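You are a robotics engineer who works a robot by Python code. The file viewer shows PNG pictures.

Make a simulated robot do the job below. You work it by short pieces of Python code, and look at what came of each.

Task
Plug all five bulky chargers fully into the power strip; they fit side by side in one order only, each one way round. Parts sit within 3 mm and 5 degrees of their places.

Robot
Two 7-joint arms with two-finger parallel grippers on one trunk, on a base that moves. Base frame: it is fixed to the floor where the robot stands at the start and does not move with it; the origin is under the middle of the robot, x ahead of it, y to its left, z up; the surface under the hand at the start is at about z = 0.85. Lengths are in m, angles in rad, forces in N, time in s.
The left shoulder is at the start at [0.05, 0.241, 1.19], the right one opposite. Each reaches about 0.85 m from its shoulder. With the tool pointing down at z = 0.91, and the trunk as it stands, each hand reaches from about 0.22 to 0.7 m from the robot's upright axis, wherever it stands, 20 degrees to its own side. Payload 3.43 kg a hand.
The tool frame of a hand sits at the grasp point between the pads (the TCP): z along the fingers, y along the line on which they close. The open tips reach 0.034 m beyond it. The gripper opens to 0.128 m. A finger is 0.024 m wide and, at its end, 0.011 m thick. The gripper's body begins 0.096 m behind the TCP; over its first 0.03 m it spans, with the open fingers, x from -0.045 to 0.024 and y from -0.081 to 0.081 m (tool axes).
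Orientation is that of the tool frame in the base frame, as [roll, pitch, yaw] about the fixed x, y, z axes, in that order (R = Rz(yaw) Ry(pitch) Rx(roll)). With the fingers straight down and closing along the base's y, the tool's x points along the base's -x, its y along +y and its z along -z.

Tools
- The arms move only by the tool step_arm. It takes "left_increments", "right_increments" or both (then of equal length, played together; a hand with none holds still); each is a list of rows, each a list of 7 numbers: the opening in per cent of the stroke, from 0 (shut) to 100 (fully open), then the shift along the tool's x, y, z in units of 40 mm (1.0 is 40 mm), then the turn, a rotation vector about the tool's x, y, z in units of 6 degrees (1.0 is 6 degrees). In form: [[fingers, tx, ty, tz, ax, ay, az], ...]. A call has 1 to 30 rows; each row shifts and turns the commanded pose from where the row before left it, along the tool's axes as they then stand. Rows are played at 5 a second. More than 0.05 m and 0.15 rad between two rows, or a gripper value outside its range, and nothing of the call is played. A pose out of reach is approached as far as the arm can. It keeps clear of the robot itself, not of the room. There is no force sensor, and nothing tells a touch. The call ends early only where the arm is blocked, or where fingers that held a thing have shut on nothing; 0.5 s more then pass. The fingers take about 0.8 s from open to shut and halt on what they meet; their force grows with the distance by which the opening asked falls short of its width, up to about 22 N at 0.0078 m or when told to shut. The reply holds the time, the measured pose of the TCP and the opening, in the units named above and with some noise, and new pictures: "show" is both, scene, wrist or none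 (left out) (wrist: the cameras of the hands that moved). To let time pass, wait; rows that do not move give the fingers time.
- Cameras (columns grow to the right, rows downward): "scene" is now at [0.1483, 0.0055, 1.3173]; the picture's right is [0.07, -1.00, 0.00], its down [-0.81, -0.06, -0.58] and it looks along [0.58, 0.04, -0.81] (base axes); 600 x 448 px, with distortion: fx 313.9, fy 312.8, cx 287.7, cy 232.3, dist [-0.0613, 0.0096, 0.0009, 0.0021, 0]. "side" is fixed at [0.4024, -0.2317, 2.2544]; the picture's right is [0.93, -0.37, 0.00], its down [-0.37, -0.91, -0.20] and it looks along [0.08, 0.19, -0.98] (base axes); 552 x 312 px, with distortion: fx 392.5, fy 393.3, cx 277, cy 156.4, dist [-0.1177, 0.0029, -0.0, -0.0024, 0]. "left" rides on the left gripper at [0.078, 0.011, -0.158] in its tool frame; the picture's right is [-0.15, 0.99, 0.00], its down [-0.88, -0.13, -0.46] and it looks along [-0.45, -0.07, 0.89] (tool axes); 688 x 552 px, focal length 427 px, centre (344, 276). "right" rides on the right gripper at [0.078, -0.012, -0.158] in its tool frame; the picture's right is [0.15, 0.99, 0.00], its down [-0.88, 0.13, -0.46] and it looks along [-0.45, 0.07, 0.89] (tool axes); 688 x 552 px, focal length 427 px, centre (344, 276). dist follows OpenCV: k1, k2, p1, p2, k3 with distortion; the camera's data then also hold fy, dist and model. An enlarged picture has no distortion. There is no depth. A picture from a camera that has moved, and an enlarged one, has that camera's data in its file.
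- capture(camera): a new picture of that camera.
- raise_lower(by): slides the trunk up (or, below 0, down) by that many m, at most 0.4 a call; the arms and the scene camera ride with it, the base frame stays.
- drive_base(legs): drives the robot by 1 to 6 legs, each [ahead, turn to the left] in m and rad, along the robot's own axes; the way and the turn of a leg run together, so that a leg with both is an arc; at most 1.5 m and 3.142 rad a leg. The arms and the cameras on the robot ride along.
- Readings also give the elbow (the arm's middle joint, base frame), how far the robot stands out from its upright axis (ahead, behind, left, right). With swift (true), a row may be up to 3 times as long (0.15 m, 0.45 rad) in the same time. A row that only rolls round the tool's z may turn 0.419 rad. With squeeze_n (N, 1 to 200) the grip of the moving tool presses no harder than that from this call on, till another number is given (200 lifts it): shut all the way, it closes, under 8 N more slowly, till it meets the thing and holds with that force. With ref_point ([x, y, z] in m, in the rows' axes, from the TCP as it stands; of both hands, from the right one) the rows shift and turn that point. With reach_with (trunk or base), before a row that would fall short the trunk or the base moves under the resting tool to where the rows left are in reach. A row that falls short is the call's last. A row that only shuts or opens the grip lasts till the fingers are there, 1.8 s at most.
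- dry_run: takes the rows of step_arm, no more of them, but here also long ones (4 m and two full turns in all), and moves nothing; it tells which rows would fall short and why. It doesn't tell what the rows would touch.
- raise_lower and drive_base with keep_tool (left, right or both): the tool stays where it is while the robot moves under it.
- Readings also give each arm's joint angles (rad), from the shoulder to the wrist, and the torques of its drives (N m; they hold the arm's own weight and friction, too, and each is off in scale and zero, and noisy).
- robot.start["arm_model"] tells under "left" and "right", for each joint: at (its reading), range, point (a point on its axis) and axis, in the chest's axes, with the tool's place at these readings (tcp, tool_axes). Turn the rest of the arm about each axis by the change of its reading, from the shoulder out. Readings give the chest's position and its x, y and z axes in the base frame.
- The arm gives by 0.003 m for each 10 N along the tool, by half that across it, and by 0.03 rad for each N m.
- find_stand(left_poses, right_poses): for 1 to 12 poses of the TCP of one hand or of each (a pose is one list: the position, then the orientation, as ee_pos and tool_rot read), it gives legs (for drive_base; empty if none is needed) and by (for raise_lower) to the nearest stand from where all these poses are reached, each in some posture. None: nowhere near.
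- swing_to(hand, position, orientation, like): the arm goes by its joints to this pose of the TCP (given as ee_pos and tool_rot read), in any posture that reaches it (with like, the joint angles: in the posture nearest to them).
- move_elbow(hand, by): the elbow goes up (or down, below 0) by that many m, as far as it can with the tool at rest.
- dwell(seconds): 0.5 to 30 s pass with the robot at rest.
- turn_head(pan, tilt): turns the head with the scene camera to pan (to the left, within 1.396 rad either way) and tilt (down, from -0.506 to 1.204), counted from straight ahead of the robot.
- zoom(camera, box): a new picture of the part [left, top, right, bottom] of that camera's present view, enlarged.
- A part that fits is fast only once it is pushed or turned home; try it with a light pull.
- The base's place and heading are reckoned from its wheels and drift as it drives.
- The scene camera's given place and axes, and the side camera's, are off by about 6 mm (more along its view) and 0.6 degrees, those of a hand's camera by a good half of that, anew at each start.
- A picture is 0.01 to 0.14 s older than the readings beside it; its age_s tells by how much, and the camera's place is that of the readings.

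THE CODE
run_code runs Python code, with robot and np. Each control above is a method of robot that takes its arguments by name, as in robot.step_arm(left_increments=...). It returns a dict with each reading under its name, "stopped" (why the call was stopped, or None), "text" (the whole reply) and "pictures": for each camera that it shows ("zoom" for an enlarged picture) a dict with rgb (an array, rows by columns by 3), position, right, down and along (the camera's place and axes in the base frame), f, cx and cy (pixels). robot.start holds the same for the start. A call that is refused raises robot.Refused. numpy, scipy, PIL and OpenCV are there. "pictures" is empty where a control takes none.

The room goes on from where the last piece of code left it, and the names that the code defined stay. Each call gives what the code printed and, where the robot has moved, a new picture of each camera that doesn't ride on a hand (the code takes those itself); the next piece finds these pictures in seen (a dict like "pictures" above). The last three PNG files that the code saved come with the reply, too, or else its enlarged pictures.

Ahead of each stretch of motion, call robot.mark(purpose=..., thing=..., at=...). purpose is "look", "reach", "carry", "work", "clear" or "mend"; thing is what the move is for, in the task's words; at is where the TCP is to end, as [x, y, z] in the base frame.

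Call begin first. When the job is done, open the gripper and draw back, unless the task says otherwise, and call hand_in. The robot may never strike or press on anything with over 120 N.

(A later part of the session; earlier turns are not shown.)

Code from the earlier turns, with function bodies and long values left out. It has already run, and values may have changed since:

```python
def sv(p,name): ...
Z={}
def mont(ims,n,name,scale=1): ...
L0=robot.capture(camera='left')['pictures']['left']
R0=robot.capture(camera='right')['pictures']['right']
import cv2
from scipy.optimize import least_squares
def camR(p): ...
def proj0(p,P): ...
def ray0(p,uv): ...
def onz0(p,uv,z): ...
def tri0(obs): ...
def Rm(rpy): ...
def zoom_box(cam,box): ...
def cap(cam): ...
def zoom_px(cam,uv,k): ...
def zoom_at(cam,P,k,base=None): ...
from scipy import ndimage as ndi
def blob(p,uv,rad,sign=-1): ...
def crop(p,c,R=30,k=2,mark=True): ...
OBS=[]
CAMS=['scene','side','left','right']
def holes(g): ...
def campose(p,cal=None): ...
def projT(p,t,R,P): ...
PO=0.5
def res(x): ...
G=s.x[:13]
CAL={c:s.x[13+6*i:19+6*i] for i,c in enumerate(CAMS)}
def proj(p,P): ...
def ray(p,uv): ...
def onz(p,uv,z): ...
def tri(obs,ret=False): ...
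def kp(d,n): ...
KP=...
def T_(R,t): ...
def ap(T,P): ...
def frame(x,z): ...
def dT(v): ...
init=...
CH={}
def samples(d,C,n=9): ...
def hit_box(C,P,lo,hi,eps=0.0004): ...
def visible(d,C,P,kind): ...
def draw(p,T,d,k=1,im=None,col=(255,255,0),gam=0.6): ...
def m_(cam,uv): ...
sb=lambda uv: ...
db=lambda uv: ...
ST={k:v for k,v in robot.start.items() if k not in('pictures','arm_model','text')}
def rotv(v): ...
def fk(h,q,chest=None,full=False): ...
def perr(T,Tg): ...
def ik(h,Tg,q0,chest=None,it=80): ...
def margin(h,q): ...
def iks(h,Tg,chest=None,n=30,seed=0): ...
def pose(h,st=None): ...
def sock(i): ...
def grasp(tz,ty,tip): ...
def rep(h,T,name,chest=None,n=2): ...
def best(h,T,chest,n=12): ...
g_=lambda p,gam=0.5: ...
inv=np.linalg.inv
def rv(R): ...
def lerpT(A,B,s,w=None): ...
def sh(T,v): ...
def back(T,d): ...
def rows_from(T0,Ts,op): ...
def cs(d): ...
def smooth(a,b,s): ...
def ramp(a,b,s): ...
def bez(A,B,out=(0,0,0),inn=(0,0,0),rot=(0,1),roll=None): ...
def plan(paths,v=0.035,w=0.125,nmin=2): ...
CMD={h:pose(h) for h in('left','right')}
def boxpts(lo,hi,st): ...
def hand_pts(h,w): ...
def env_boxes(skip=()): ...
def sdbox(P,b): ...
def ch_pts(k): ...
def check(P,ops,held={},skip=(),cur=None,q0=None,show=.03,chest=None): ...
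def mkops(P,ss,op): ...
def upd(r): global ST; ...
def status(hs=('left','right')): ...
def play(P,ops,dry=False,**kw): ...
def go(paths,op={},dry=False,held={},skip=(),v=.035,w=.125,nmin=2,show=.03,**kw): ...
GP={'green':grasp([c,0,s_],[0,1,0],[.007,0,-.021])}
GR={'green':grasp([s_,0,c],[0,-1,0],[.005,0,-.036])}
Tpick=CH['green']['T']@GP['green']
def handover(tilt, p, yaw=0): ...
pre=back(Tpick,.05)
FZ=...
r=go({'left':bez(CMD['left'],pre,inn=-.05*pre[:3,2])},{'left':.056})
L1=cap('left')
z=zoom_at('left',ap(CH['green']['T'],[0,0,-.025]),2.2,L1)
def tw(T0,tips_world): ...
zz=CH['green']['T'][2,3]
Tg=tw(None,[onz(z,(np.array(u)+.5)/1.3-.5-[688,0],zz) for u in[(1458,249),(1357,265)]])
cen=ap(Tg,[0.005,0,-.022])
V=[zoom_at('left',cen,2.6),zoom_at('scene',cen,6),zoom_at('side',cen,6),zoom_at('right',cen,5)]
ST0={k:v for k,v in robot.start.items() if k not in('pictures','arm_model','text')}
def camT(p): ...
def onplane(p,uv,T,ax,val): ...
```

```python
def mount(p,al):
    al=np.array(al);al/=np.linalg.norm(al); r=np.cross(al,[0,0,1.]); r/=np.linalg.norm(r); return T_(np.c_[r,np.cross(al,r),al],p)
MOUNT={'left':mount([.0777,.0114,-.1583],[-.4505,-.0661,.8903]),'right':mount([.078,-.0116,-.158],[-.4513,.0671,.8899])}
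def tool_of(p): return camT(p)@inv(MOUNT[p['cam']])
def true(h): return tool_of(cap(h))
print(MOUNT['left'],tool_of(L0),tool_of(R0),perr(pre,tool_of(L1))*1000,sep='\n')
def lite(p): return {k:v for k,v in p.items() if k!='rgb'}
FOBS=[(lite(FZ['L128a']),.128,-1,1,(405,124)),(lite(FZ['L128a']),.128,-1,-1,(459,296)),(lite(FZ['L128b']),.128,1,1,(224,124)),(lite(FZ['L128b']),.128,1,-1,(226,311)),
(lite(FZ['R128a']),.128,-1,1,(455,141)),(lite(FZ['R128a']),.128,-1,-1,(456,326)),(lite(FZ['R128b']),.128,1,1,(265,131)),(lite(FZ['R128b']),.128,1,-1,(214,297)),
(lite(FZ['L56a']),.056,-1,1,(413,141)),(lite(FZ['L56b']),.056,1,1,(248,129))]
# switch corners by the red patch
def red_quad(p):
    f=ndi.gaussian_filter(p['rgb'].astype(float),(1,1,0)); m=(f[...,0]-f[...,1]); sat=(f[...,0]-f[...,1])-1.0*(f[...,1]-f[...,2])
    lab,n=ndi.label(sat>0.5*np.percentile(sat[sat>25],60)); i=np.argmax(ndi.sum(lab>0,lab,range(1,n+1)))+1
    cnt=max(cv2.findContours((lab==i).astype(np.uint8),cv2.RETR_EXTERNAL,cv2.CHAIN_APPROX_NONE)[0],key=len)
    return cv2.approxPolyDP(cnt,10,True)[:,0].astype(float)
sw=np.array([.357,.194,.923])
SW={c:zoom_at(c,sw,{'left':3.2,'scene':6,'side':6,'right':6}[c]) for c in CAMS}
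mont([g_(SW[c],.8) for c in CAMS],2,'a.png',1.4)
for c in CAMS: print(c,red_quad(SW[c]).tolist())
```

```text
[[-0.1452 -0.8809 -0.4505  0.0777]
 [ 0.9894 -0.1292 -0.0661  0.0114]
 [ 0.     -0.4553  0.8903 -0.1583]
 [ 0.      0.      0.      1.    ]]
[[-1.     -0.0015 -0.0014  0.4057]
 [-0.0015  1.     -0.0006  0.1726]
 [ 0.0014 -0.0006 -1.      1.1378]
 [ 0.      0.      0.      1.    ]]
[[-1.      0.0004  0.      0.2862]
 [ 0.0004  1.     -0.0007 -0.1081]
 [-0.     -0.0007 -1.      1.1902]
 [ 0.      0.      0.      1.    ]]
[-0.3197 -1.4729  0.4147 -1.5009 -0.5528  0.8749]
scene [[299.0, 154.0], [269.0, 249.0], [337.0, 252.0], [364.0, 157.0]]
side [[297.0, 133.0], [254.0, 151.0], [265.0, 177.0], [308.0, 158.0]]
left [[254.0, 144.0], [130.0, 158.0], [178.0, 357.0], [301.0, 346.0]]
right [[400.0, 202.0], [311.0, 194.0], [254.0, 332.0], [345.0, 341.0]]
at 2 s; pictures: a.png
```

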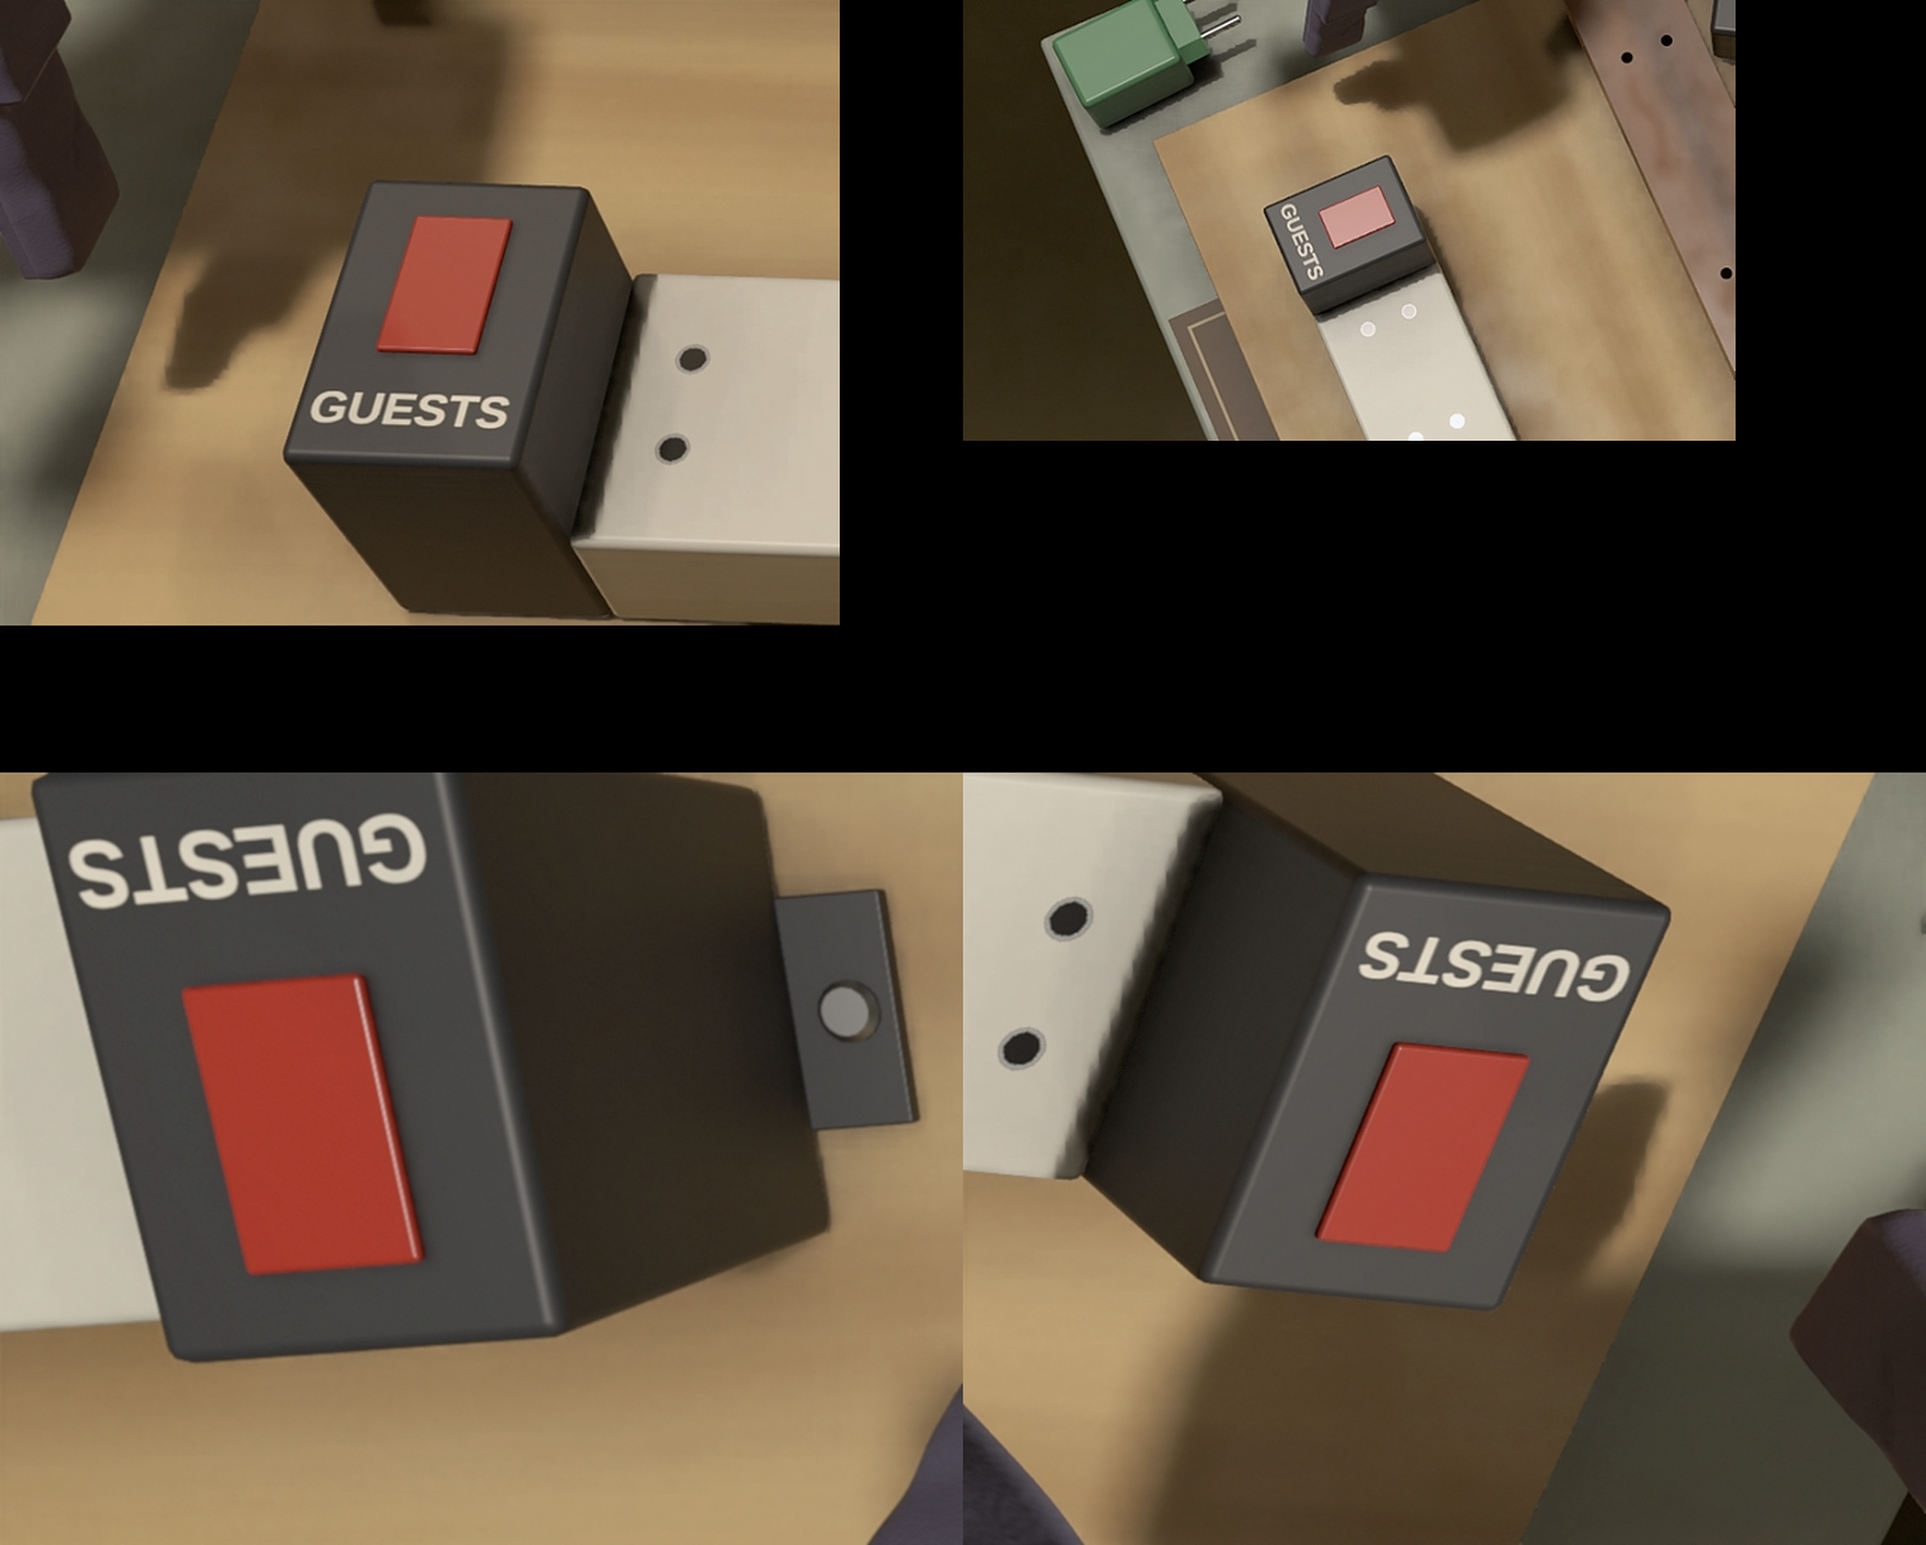

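```python
def vid(p): return (p['cam'],)+tuple(np.round(np.r_[p['position'],p['along']],4))
LM={}
sq={'scene':dict(swFO=(299,154),swNO=(269,250),swNI=(338,252),swFI=(365,157)),'side':dict(swFO=(297,132.5),swNO=(253.5,150.5),swNI=(265,177.5),swFI=(308.5,158.5)),
'left':dict(swNO=(259,144),swNI=(130,156),swFI=(178,358),swFO=(301,348)),'right':dict(swNO=(404,202),swNI=(309,193),swFI=(252,332),swFO=(346,342))}
for c,d in sq.items():
    for n,u in d.items(): OBS.append((lite(SW[c]),n,np.array(u,float),2.0))
for n in sq['scene']: LM[n]=tri([(SW[c],sq[c][n]) for c in sq])
tips={'left':(V[0],(0,0),(542,552),(425,571)),'scene':(V[1],(688,0),(1332,59),(1418,56)),'side':(V[2],(0,552),(435,860),(453,893))}
for c,(p,off,a,b) in tips.items():
    for n,u in(('gtp',a),('gtm',b)): OBS.append((lite(p),n,(np.array(u)+.5)/1.3-.5-off,1.5))
OBS.append((lite(V[3]),'gtm',(np.array((1751,1299))+.5)/1.3-.5-[688,552],1.5))
LM['gtp']=ap(Tg,[0,.0095,.019]);LM['gtm']=ap(Tg,[0,-.0095,.019])
VC={}; FP=np.array([.0115,.0007,.034])
VS={'scene':(.0004,.0008),'side':(1e-5,1e-5),'left':(.0005,.0015),'right':(.0005,.0015)}
def campose(p,cal=None,vc=None):
    c=(CAL if cal is None else cal)[p['cam']]+(VC if vc is None else vc).get(vid(p),0); R=camR(p)
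    return p['position']+R@c[:3], R@rotv(c[3:])
def BA(verbose=True):
    global G,CAL,VC,FP
    views=sorted({vid(o[0]) for o in OBS}); lms=sorted(LM); nv=len(views)
    grp={v:[o for o in OBS if vid(o[0])==v] for v in views}
    pre_={v:(camR(g[0][0]),g[0][0]['position'],[o[1] for o in g],np.array([[(o[2][0]+PO-o[0]['cx'])/o[0]['f'],(o[2][1]+PO-o[0]['cy'])/o[0]['f']] for o in g]),np.array([o[0]['f']/o[3] for o in g])) for v,g in grp.items()}
    def unp(x):
        cal={c:x[13+6*i:19+6*i] for i,c in enumerate(CAMS)}; vc={v:x[40+6*i:46+6*i] for i,v in enumerate(views)}; o=40+6*nv
        return x[:13],cal,x[37:40],vc,{n:x[o+3*i:o+3*i+3] for i,n in enumerate(lms)}
    def res(x,parts=False):
        g,cal,fp,vc,lm=unp(x); H={**holes(g),**lm}; r=[]
        for v in views:
            R,t,ns,xy,w=pre_[v]; c=cal[v[0]]+vc[v]; X=(np.array([H[n] for n in ns])-t-R@c[:3])@(R@rotv(c[3:]))
            r.append(((X[:,:2]/X[:,2:]-xy)*w[:,None]).ravel())
        f=[]
        for p,w,sy,sx,uv in FOBS:
            M=MOUNT[p['cam']]@dT(cal[p['cam']]); f+=list((projT(p,M[:3,3],M[:3,:3],np.array([sx*fp[0],sy*(w/2+fp[1]),fp[2]]))[0]-uv)/2.5)
        r.append(np.array(f))
        if parts: return r
        for c in CAMS: r.append(cal[c]/((1 if c in('scene','side') else 0.6)*np.array([.004,.004,.01,.007,.007,.007])))
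        for v in views: r.append(vc[v]/np.repeat(VS[v[0]],3))
        r.append((fp-[.0115,.0007,.034])/[.0005,.0005,.0007]); r.append([(g[12]-0.019)/0.0001])
        return np.concatenate(r)
    x0=np.concatenate([G]+[CAL[c] for c in CAMS]+[FP]+[VC.get(v,np.zeros(6)) for v in views]+[LM[n] for n in lms])
    s=least_squares(res,x0,x_scale=0.001,loss='soft_l1',f_scale=2.0)
    G,CAL,FP,VC,lm=unp(s.x); LM.update(lm)
    print('G',(G*1000).round(2),'sd',(np.sqrt(np.diag(np.linalg.inv(s.jac.T@s.jac)))[:5]*1000).round(2),'FP',FP*1000)
    if verbose:
        for c in CAMS: print(' ',c,(CAL[c]*1000).round(1))
        rr=res(s.x,True)
        for v,r in zip(views,rr): print(' ',v[0],np.array(v[1:4]),len(r)//2,'rms',np.sqrt(np.mean(r**2)).round(2),'max',np.abs(r).max().round(1),(VC[v]*1000).round(1))
        print('  fingers',np.sqrt(np.mean(rr[-1]**2)).round(2))
BA()
def edges(p,T,d,rng,kinds=('body','pin'),occ=None,n=9):
    t,R=campose(p); C=ap(inv(T),t)
    if '_g' not in p: p['_g']=ndi.gaussian_filter(np.sqrt(p['rgb'].astype(float)+4)*16,(.9,.9,0))
    g=p['_g']; out=[]; ss=np.arange(-rng-1,rng+1.01,.5)
    for j,(P,A,nn,kind,ok) in enumerate(samples(d,C,n)):
        if not ok or kind not in kinds or not visible(d,C,P,kind): continue
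        if occ is not None and occ(t,ap(T,P)): continue
        u,u2=projT(p,t,R,ap(T,[P,P+A*.001])); e=u2-u; e/=np.linalg.norm(e); nr=np.array([-e[1],e[0]])
        if not(rng+3<u[0]<g.shape[1]-rng-4 and rng+3<u[1]<g.shape[0]-rng-4): continue
        pts=u+ss[:,None,None]*nr+np.arange(-3,4)[None,:,None]*e
        pr=np.stack([ndi.map_coordinates(g[...,c],[pts[...,1],pts[...,0]],order=1,mode='nearest').mean(1) for c in range(3)],1)
        gr=np.linalg.norm(pr[2:]-pr[:-2],axis=1); sm=ss[1:-1]; sc=np.minimum(gr,25+.1*gr)*np.exp(-.5*(sm/(rng*.7))**2)
        pk=[i for i in range(1,len(gr)-1) if gr[i]>=gr[i-1] and gr[i]>=gr[i+1] and gr[i]>3]
        if not pk: continue
        i=max(pk,key=lambda i:sc[i]); den=gr[i-1]-2*gr[i]+gr[i+1]; o=sm[i]+(.25*(gr[i-1]-gr[i+1])/den if den<0 else 0)
        out.append((j,u+o*nr,nr,min(1,gr[i]/10)*(0.6 if kind=='pin' else 1)))
    return out
def hand_boxes(h,T,w):
    return [(T,[-.013,w/2-.001,-.03],[.013,w/2+.015,.035]),(T,[-.013,-w/2-.015,-.03],[.013,-w/2+.001,.035]),(T,[-.015,w/2-.001,-.1],[.015,w/2+.024,-.01]),(T,[-.015,-w/2-.024,-.1],[.015,-w/2+.001,-.01]),(T,[-.045,-.083,-.16],[.025,.083,-.096])]
def occluder(boxes):
    B=[(inv(T),np.array(lo),np.array(hi)) for T,lo,hi in boxes]
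    return lambda C,P: any(hit_box(ap(iT,C),ap(iT,P),lo,hi,-.0005) for iT,lo,hi in B)
def occ_now(skip): return occluder(sum([hand_boxes(h,true(h),ST[h+'_gripper_width']) for h in('left','right')],[])+[b for k,b in env_boxes(skip).items() if k not in('table','wall')])
def fit(pics,T,d,occ=None,rngs=(12,6,3),free=(),kinds=('body','pin'),prior=(.003,.05),shift=0.0003,verbose=True):
    d=np.array(d,float); free=list(free); sv_=np.zeros((len(pics),3)); T0=T; d0=d.copy(); x=np.zeros(6+len(free)+3*len(pics))
    def unp(x):
        dd=d0.copy(); dd[free]+=x[6:6+len(free)]; return T0@dT(x),dd,x[6+len(free):].reshape(-1,3)
    cp=[campose(p) for p in pics]; shf=np.broadcast_to(shift,(len(pics),))
    for rng in rngs:
        T,d,sv_=unp(x); E=[edges(p,sh(T,v),d,rng,kinds,occ) for p,v in zip(pics,sv_)]
        Cs=[ap(inv(T),c[0]) for c in cp]
        def pts(dd): return [np.array([S[e[0]][0] for e in Ei]).reshape(-1,3) for Ei,S in zip(E,[samples(dd,C) for C in Cs])]
        P0=pts(d); dP=[[(a-b)/1e-5 for a,b in zip(pts(d+1e-5*np.eye(len(d))[f]),P0)] for f in free]; dref=d.copy()
        def rs(x,parts=False):
            T,dd,sv_=unp(x); r=[]
            for i,(p,Ei) in enumerate(zip(pics,E)):
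                if not Ei: r.append(np.zeros(0)); continue
                P=P0[i]+sum(dP[k][i]*(dd[f]-dref[f]) for k,f in enumerate(free))
                u=projT(p,*cp[i],ap(T,P)+sv_[i]); r.append(((u-np.array([e[1] for e in Ei]))*np.array([e[2] for e in Ei])).sum(1)*np.array([e[3] for e in Ei]))
            if parts: return r
            return np.concatenate(r+[x[:3]/prior[0],x[3:6]/prior[1],x[6:6+len(free)]/.001,(sv_/shf[:,None]).ravel()])
        x=least_squares(rs,x,x_scale=.001,loss='cauchy' if rng<7 else 'soft_l1',f_scale=max(1,rng/4)).x
    T,d,sv_=unp(x)
    if verbose: print('  fit',[(p['cam'],len(r),float(np.median(np.abs(r)).round(2)) if len(r) else None,(v*1000).round(1).tolist()) for p,r,v in zip(pics,rs(x,True),sv_)])
    return T,d,sv_
for k in CH: CH[k]['d']=np.r_[CH[k]['d'][:6],.003]
Tg=tw(None,[LM['gtp'],LM['gtm']])
Tg,dg,sv_=fit(V[:3],Tg,CH['green']['d'],occ_now(['green']),free=(0,1,2,3,6))
print(Tg,dg*1000)
mont([draw(p,sh(Tg,v),dg) for p,v in zip(V,sv_)],2,'a.png',1.3)
```

```text
G [ 355.15   52.15  898.57   39.04   52.47  149.97  -14.51  175.     68.03   10.55  -85.4  -159.35   18.98] sd [0.62 0.4  1.48 1.43 0.11] FP [11.5977  0.692  34.0667]
  scene [ -1.1  -0.9 -17.1   0.2   1.6  -6.4]
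  side [-2.4  1.1  8.6  0.8 -2.8  3.2]
  left [ 1.   1.4  3.3 -1.2 -3.8  2.4]
  right [ 2.4  4.2 -2.9  2.4  6.   3.3]
  left [0.3282 0.184  1.2962] 17 rms 0.18 max 0.5 [ 0.1 -0.1  0.1 -0.2 -0.3 -0.2]
  left [0.3384 0.3214 1.1159] 6 rms 0.19 max 0.4 [-0.   0.3 -0.  -0.4  0.  -0.6]
  right [ 0.2081 -0.1196  1.3482] 5 rms 0.23 max 0.5 [-0.  -0.2 -0.   0.7  0.2 -0.2]
  right [ 0.2082 -0.1196  1.3482] 16 rms 0.13 max 0.4 [-0.  -0.1 -0.1  0.4  0.2 -0.2]
  scene [0.1483 0.0054 1.318 ] 6 rms 0.38 max 1.0 [-0.   0.1  0.  -0.1  0.1 -0.1]
  scene [0.1483 0.0055 1.3173] 18 rms 0.3 max 0.6 [ 0.  -0.1 -0.   0.1 -0.   0. ]
  side [ 0.4024 -0.2317  2.2544] 22 rms 0.47 max 1.8 [-0.  0.  0.  0. -0.  0.]
  fingers 0.39
  fit [('left', 69, 0.14, [-0.4, -0.0, 0.0]), ('scene', 84, 0.2, [0.0, -0.1, -0.0]), ('side', 72, 0.11, [0.3, 0.2, 0.0])]
[[-0.004  -0.1064  0.9943  0.3187]
 [ 0.0178  0.9942  0.1065  0.3242]
 [-0.9998  0.0181 -0.0021  0.8759]
 [ 0.      0.      0.      1.    ]] [-9.6114 26.5261 37.0102 48.8688 12.     19.      5.0536]
at 2 s; pictures: a.png
```

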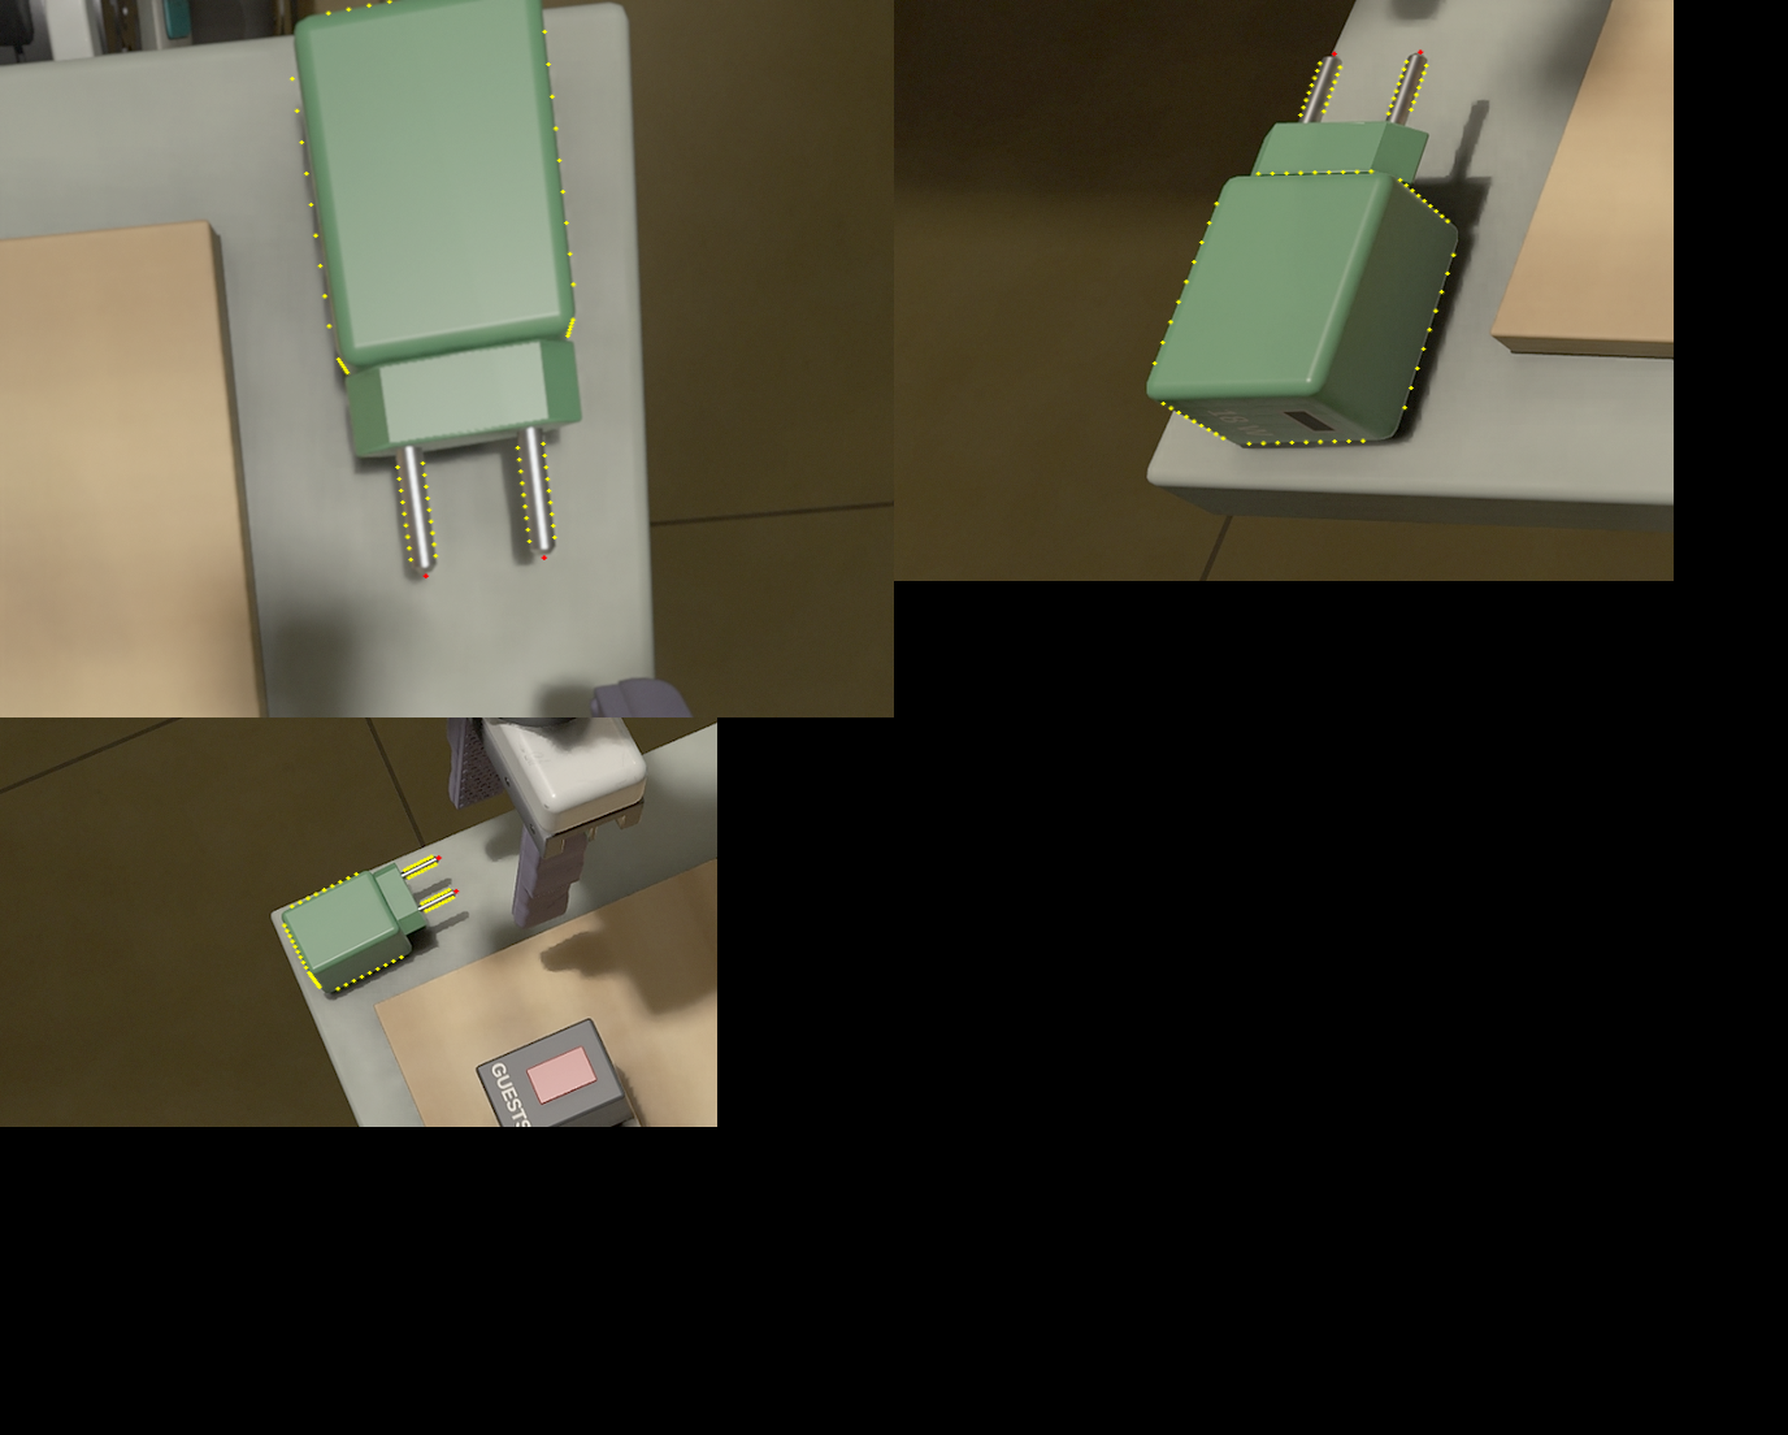

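```python
def refit_kp():
    for k,o in KP.items():
        T0=T_(frame(*init[k][:2]),init[k][2])
        def rs(x):
            T=T0@dT(x); return np.concatenate([(proj(Z[c+'_'+k],ap(T,kp(np.r_[x[6:],.012,.019],n)))[0]-uv) for c,d in o.items() for n,uv in d.items()])
        s=least_squares(rs,np.r_[np.zeros(6),-.02,.03,.036,.045],x_scale=0.001)
        CH[k]={'T':T0@dT(s.x),'d':np.r_[s.x[6:],.012,.019,.003]}
        print(k,'dims',s.x[6:]*1000,'rms',np.sqrt(np.mean(s.fun**2)).round(2), CH[k]['T'][:3,3])
refit_kp()
CH['green']['T']=T_(frame([0,0,-1],[.9943,.1065,0]),(LM['gtp']+LM['gtm'])/2-.019*np.array([.9943,.1065,0])); print(CH['green']['T'])
c,s_=cs(-15); GP['green']=grasp([c,0,s_],[0,1,0],[.008,0,-.021])
Tpick=CH['green']['T']@GP['green']
def aim(h,T): # command that brings the measured tool to T
    return CMD[h]@inv(true(h))@T
path={'left':bez(CMD['left'],Tpick,out=[-.035,.011,0.003],inn=-.035*Tpick[:3,2])}
go(path,dry=True,v=.022)
```

```text
green dims [-8.9586 24.8025 35.1599 47.962 ] rms 1.77 [0.3765 0.3144 0.8753]
blue dims [-14.7366  43.295   36.3638  40.0301] rms 1.09 [ 0.604  -0.0149  0.8917]
white dims [-13.3911  31.5141  36.3301  44.5063] rms 1.95 [ 0.6404 -0.2061  0.8822]
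black dims [-20.0595  36.4324  36.5561  51.3966] rms 1.12 [0.5519 0.1972 0.8788]
orange dims [-19.6071  30.2995  34.561   36.2471] rms 1.83 [ 0.3516 -0.1945  0.8813]
[[ 0.     -0.1065  0.9943  0.3174]
 [ 0.      0.9943  0.1065  0.324 ]
 [-1.      0.      0.      0.8759]
 [ 0.      0.      0.      1.    ]]
  rows 7 | left finger-board 4@6; left finger-green 10@4; left finger-table 14@6
  q {'left': array([ 1.47,  1.3 , -1.67,  2.12, -1.49,  1.57, -2.22])}
  dry: every row is in reach
at 2 s; pictures: scene, side
```

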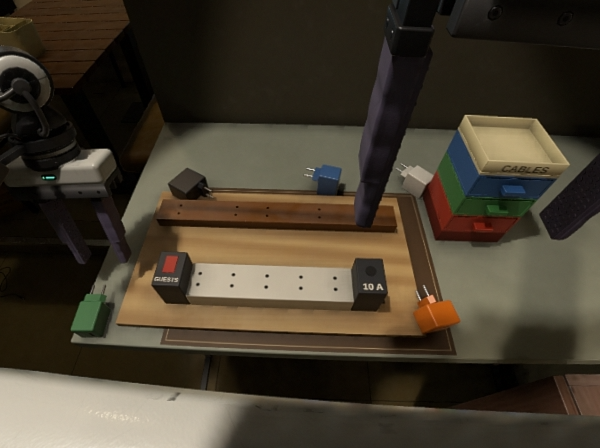

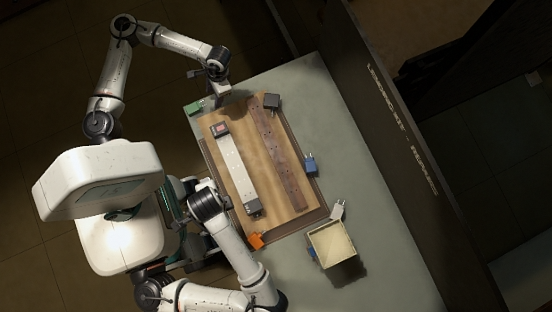

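```python
robot.mark(purpose='reach',thing='green charger',at=Tpick[:3,3].tolist())
r=go(path,v=.022)
L2=cap('left'); Tl=tool_of(L2); print('true-cmd',perr(CMD['left'],Tl)*1000)
cen=ap(CH['green']['T'],[0.005,0,-.022])
V=[zoom_at('left',cen,2.4),zoom_at('scene',cen,5)]
mont([draw(p,CH['green']['T'],CH['green']['d']) for p in V],2,'a.png',1.3)
```

```text
left pos [0.3037, 0.3217, 0.8996] meas-cmd mm [-1.5 -1.  -1.1] mrad [-2. -2. -2.] w 0.0559 q [1.504, 1.299, -1.716, 2.124, -1.487, 1.557, -2.22] tau [8.41, 1.04, 5.34, 0.89, 0.15, 0.35, 0.0]
clock 4.3 chest [0.0004, -0.0003, 1.1905] stopped None
{"left joints allow a turn about the tool's z of": [0.698, -5.236]}
true-cmd [-1.4477 -2.4973 -0.3791 -2.2134 -4.1276 -3.2019]
at 4 s; pictures: scene, side, a.png
```

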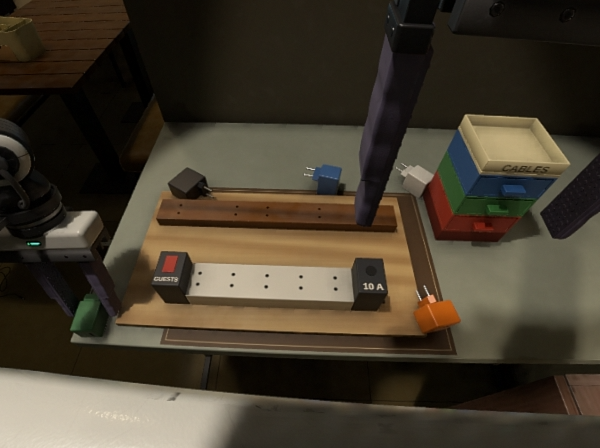

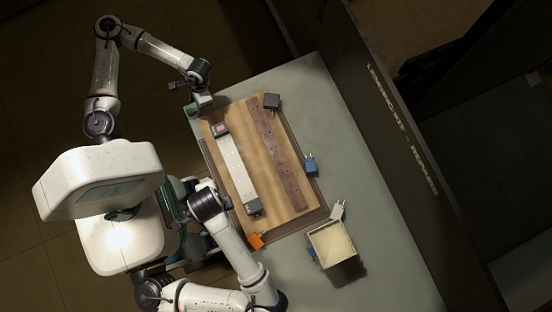

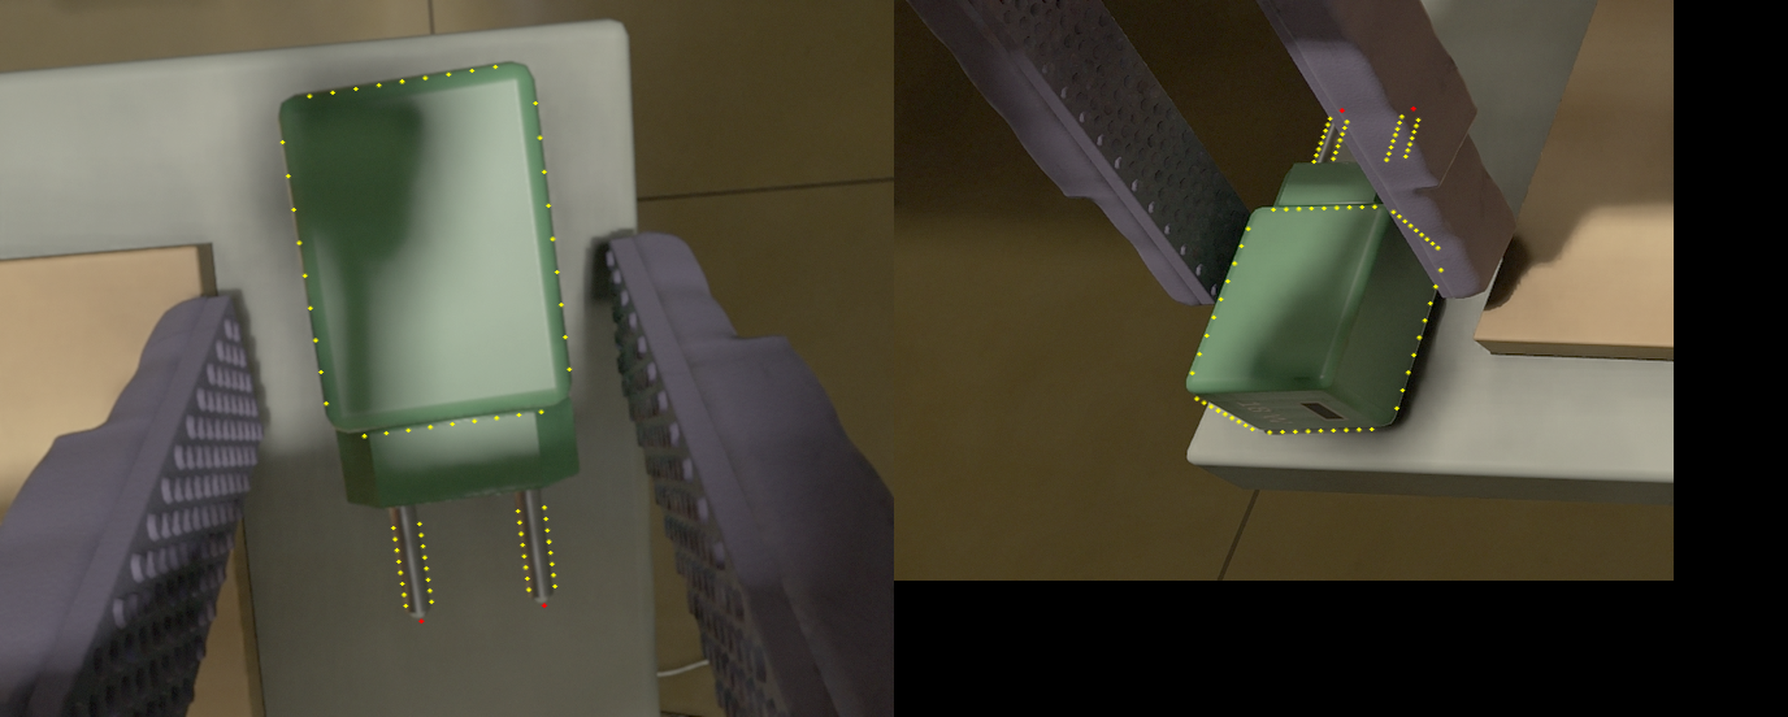

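```python
Tn=aim('left',Tpick)
r=play({'left':[Tn,Tn]},{'left':[.045,0]})
print('true-cmd',perr(CMD['left'],true('left'))*1000, 'true-goal',perr(Tpick,true('left'))*1000)
V=[zoom_at('left',cen,2.4),zoom_at('scene',cen,5)]
mont([draw(p,CH['green']['T'],CH['green']['d']) for p in V],2,'a.png',1.3)
HELD={'left':('green',inv(true('left'))@CH['green']['T'])}
Th=handover(45,[.42,.07,1.0])
Lg=Th@GP['green']; Rp=back(Th@GR['green'],.05)
path={'left':bez(CMD['left'],Lg,out=[0.02,0,.12],rot=(.08,1)),'right':bez(CMD['right'],Rp,inn=-.05*Rp[:3,2])}
go(path,{'right':.056},dry=True,held=HELD)
```

```text
left pos [0.3055, 0.3262, 0.9002] meas-cmd mm [-1.2  1.  -0.9] mrad [-4. -0.  0.] w 0.0351 q [1.503, 1.3, -1.712, 2.108, -1.48, 1.564, -2.231] tau [8.16, -0.05, 5.25, 1.08, 0.3, 0.26, -0.02]
clock 5.4 chest [0.0003, -0.0002, 1.1906] stopped None
{"left joints allow a turn about the tool's z of": [0.698, -5.236]}
true-cmd [-1.083  -0.0868  0.5695 -4.6435 -0.4586  0.7242] true-goal [ 0.3583  2.4143  0.9481 -2.4323  3.6772  3.917 ]
  rows 18 | left load-table 10@0; left load-guests 12@6; left finger-board 17@0; left load-board 17@0; left finger-table 24@0; Lload-Rfinger 24@17; left finger-guests 25@9
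  q {'left': array([ 1.45,  1.07, -1.58,  1.95, -0.78,  0.78, -1.11]), 'right': array([ 1.63,  0.56, -1.29,  1.83, -1.3 ,  1.35, -0.27])}
  dry: every row is in reach
at 5 s; pictures: scene, side, a.png
```

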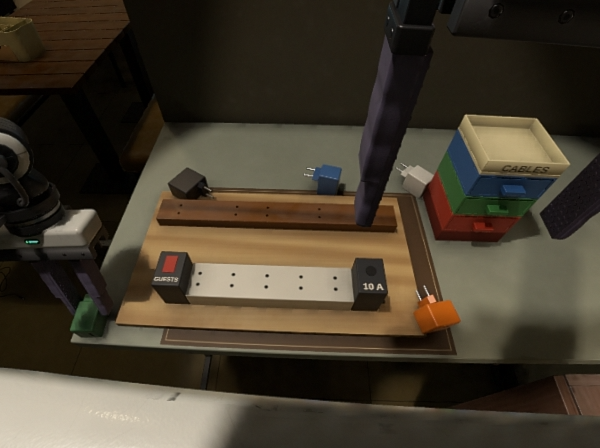

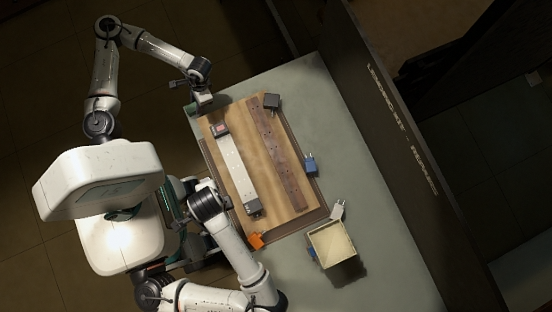

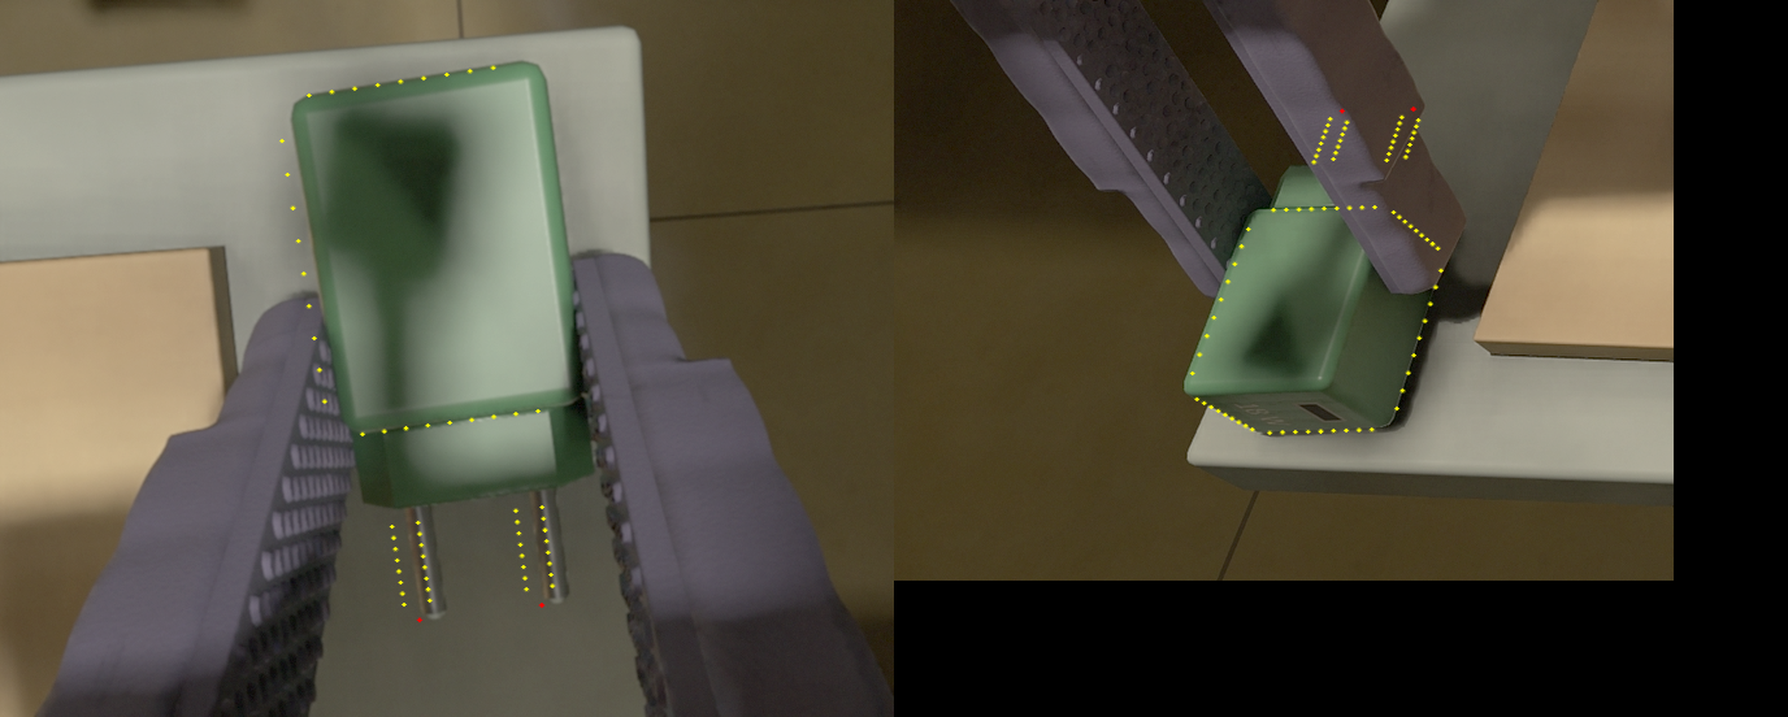

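```python
VS['left']=VS['right']=(.001,.003)
Th=handover(45,[.42,.07,1.01]); Lg=Th@GP['green']; Rp=back(Th@GR['green'],.055)
path={'left':bez(CMD['left'],Lg,out=[0.03,0,.17],inn=[0,.07,.02],rot=(.08,1)),'right':bez(CMD['right'],Rp,inn=-.05*Rp[:3,2])}
go(path,{'right':.056},dry=True,held=HELD)
robot.mark(purpose='carry',thing='green charger',at=Lg[:3,3].tolist())
r=go(path,{'right':.056})
Tc=true('left')@HELD['left'][1]; cen=ap(Tc,[0.005,0,-.022])
B={c:cap(c) for c in CAMS}
V=[zoom_at('left',cen,2.4),zoom_at('right',cen,3),zoom_at('scene',cen,5),zoom_at('side',cen,6)]
mont([draw(p,Tc,CH['green']['d']) for p in V],2,'a.png',1.3)
mont([g_(B['left'],.7),g_(B['right'],.7)],2,'b.png',1.2)
```

```text
rows 18 | left load-table 13@0; left load-board 17@0; left finger-board 19@0; left finger-table 28@0; Lload-Rfinger 29@17
  q {'left': array([ 1.47,  1.07, -1.57,  1.96, -0.78,  0.79, -1.08]), 'right': array([ 1.66,  0.56, -1.29,  1.81, -1.27,  1.37, -0.28])}
  dry: every row is in reach
left pos [0.4195, 0.0784, 1.0355] meas-cmd mm [-0.5 -0.5 -0.7] mrad [ 0. -1. -1.] w 0.0351 q [1.468, 1.072, -1.566, 1.96, -0.78, 0.791, -1.079] tau [11.38, 0.49, 6.79, 0.9, 0.63, -0.49, 0.0]
right pos [0.4202, -0.0025, 1.1073] meas-cmd mm [ 0.2  1.  -1.7] mrad [-1.  1.  4.] w 0.0572 q [1.803, 0.585, -1.463, 1.813, -1.161, 1.253, -0.325] tau [11.77, 0.02, 5.97, -1.43, 0.17, -0.58, -0.02]
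clock 9.4 chest [0.0003, -0.0002, 1.1903] stopped None
{"left joints allow a turn about the tool's z of": [2.094, -4.712], "right joints allow a turn about the tool's z of": [4.189, -2.793]}
at 9 s; pictures: scene, side, a.png, b.png
```

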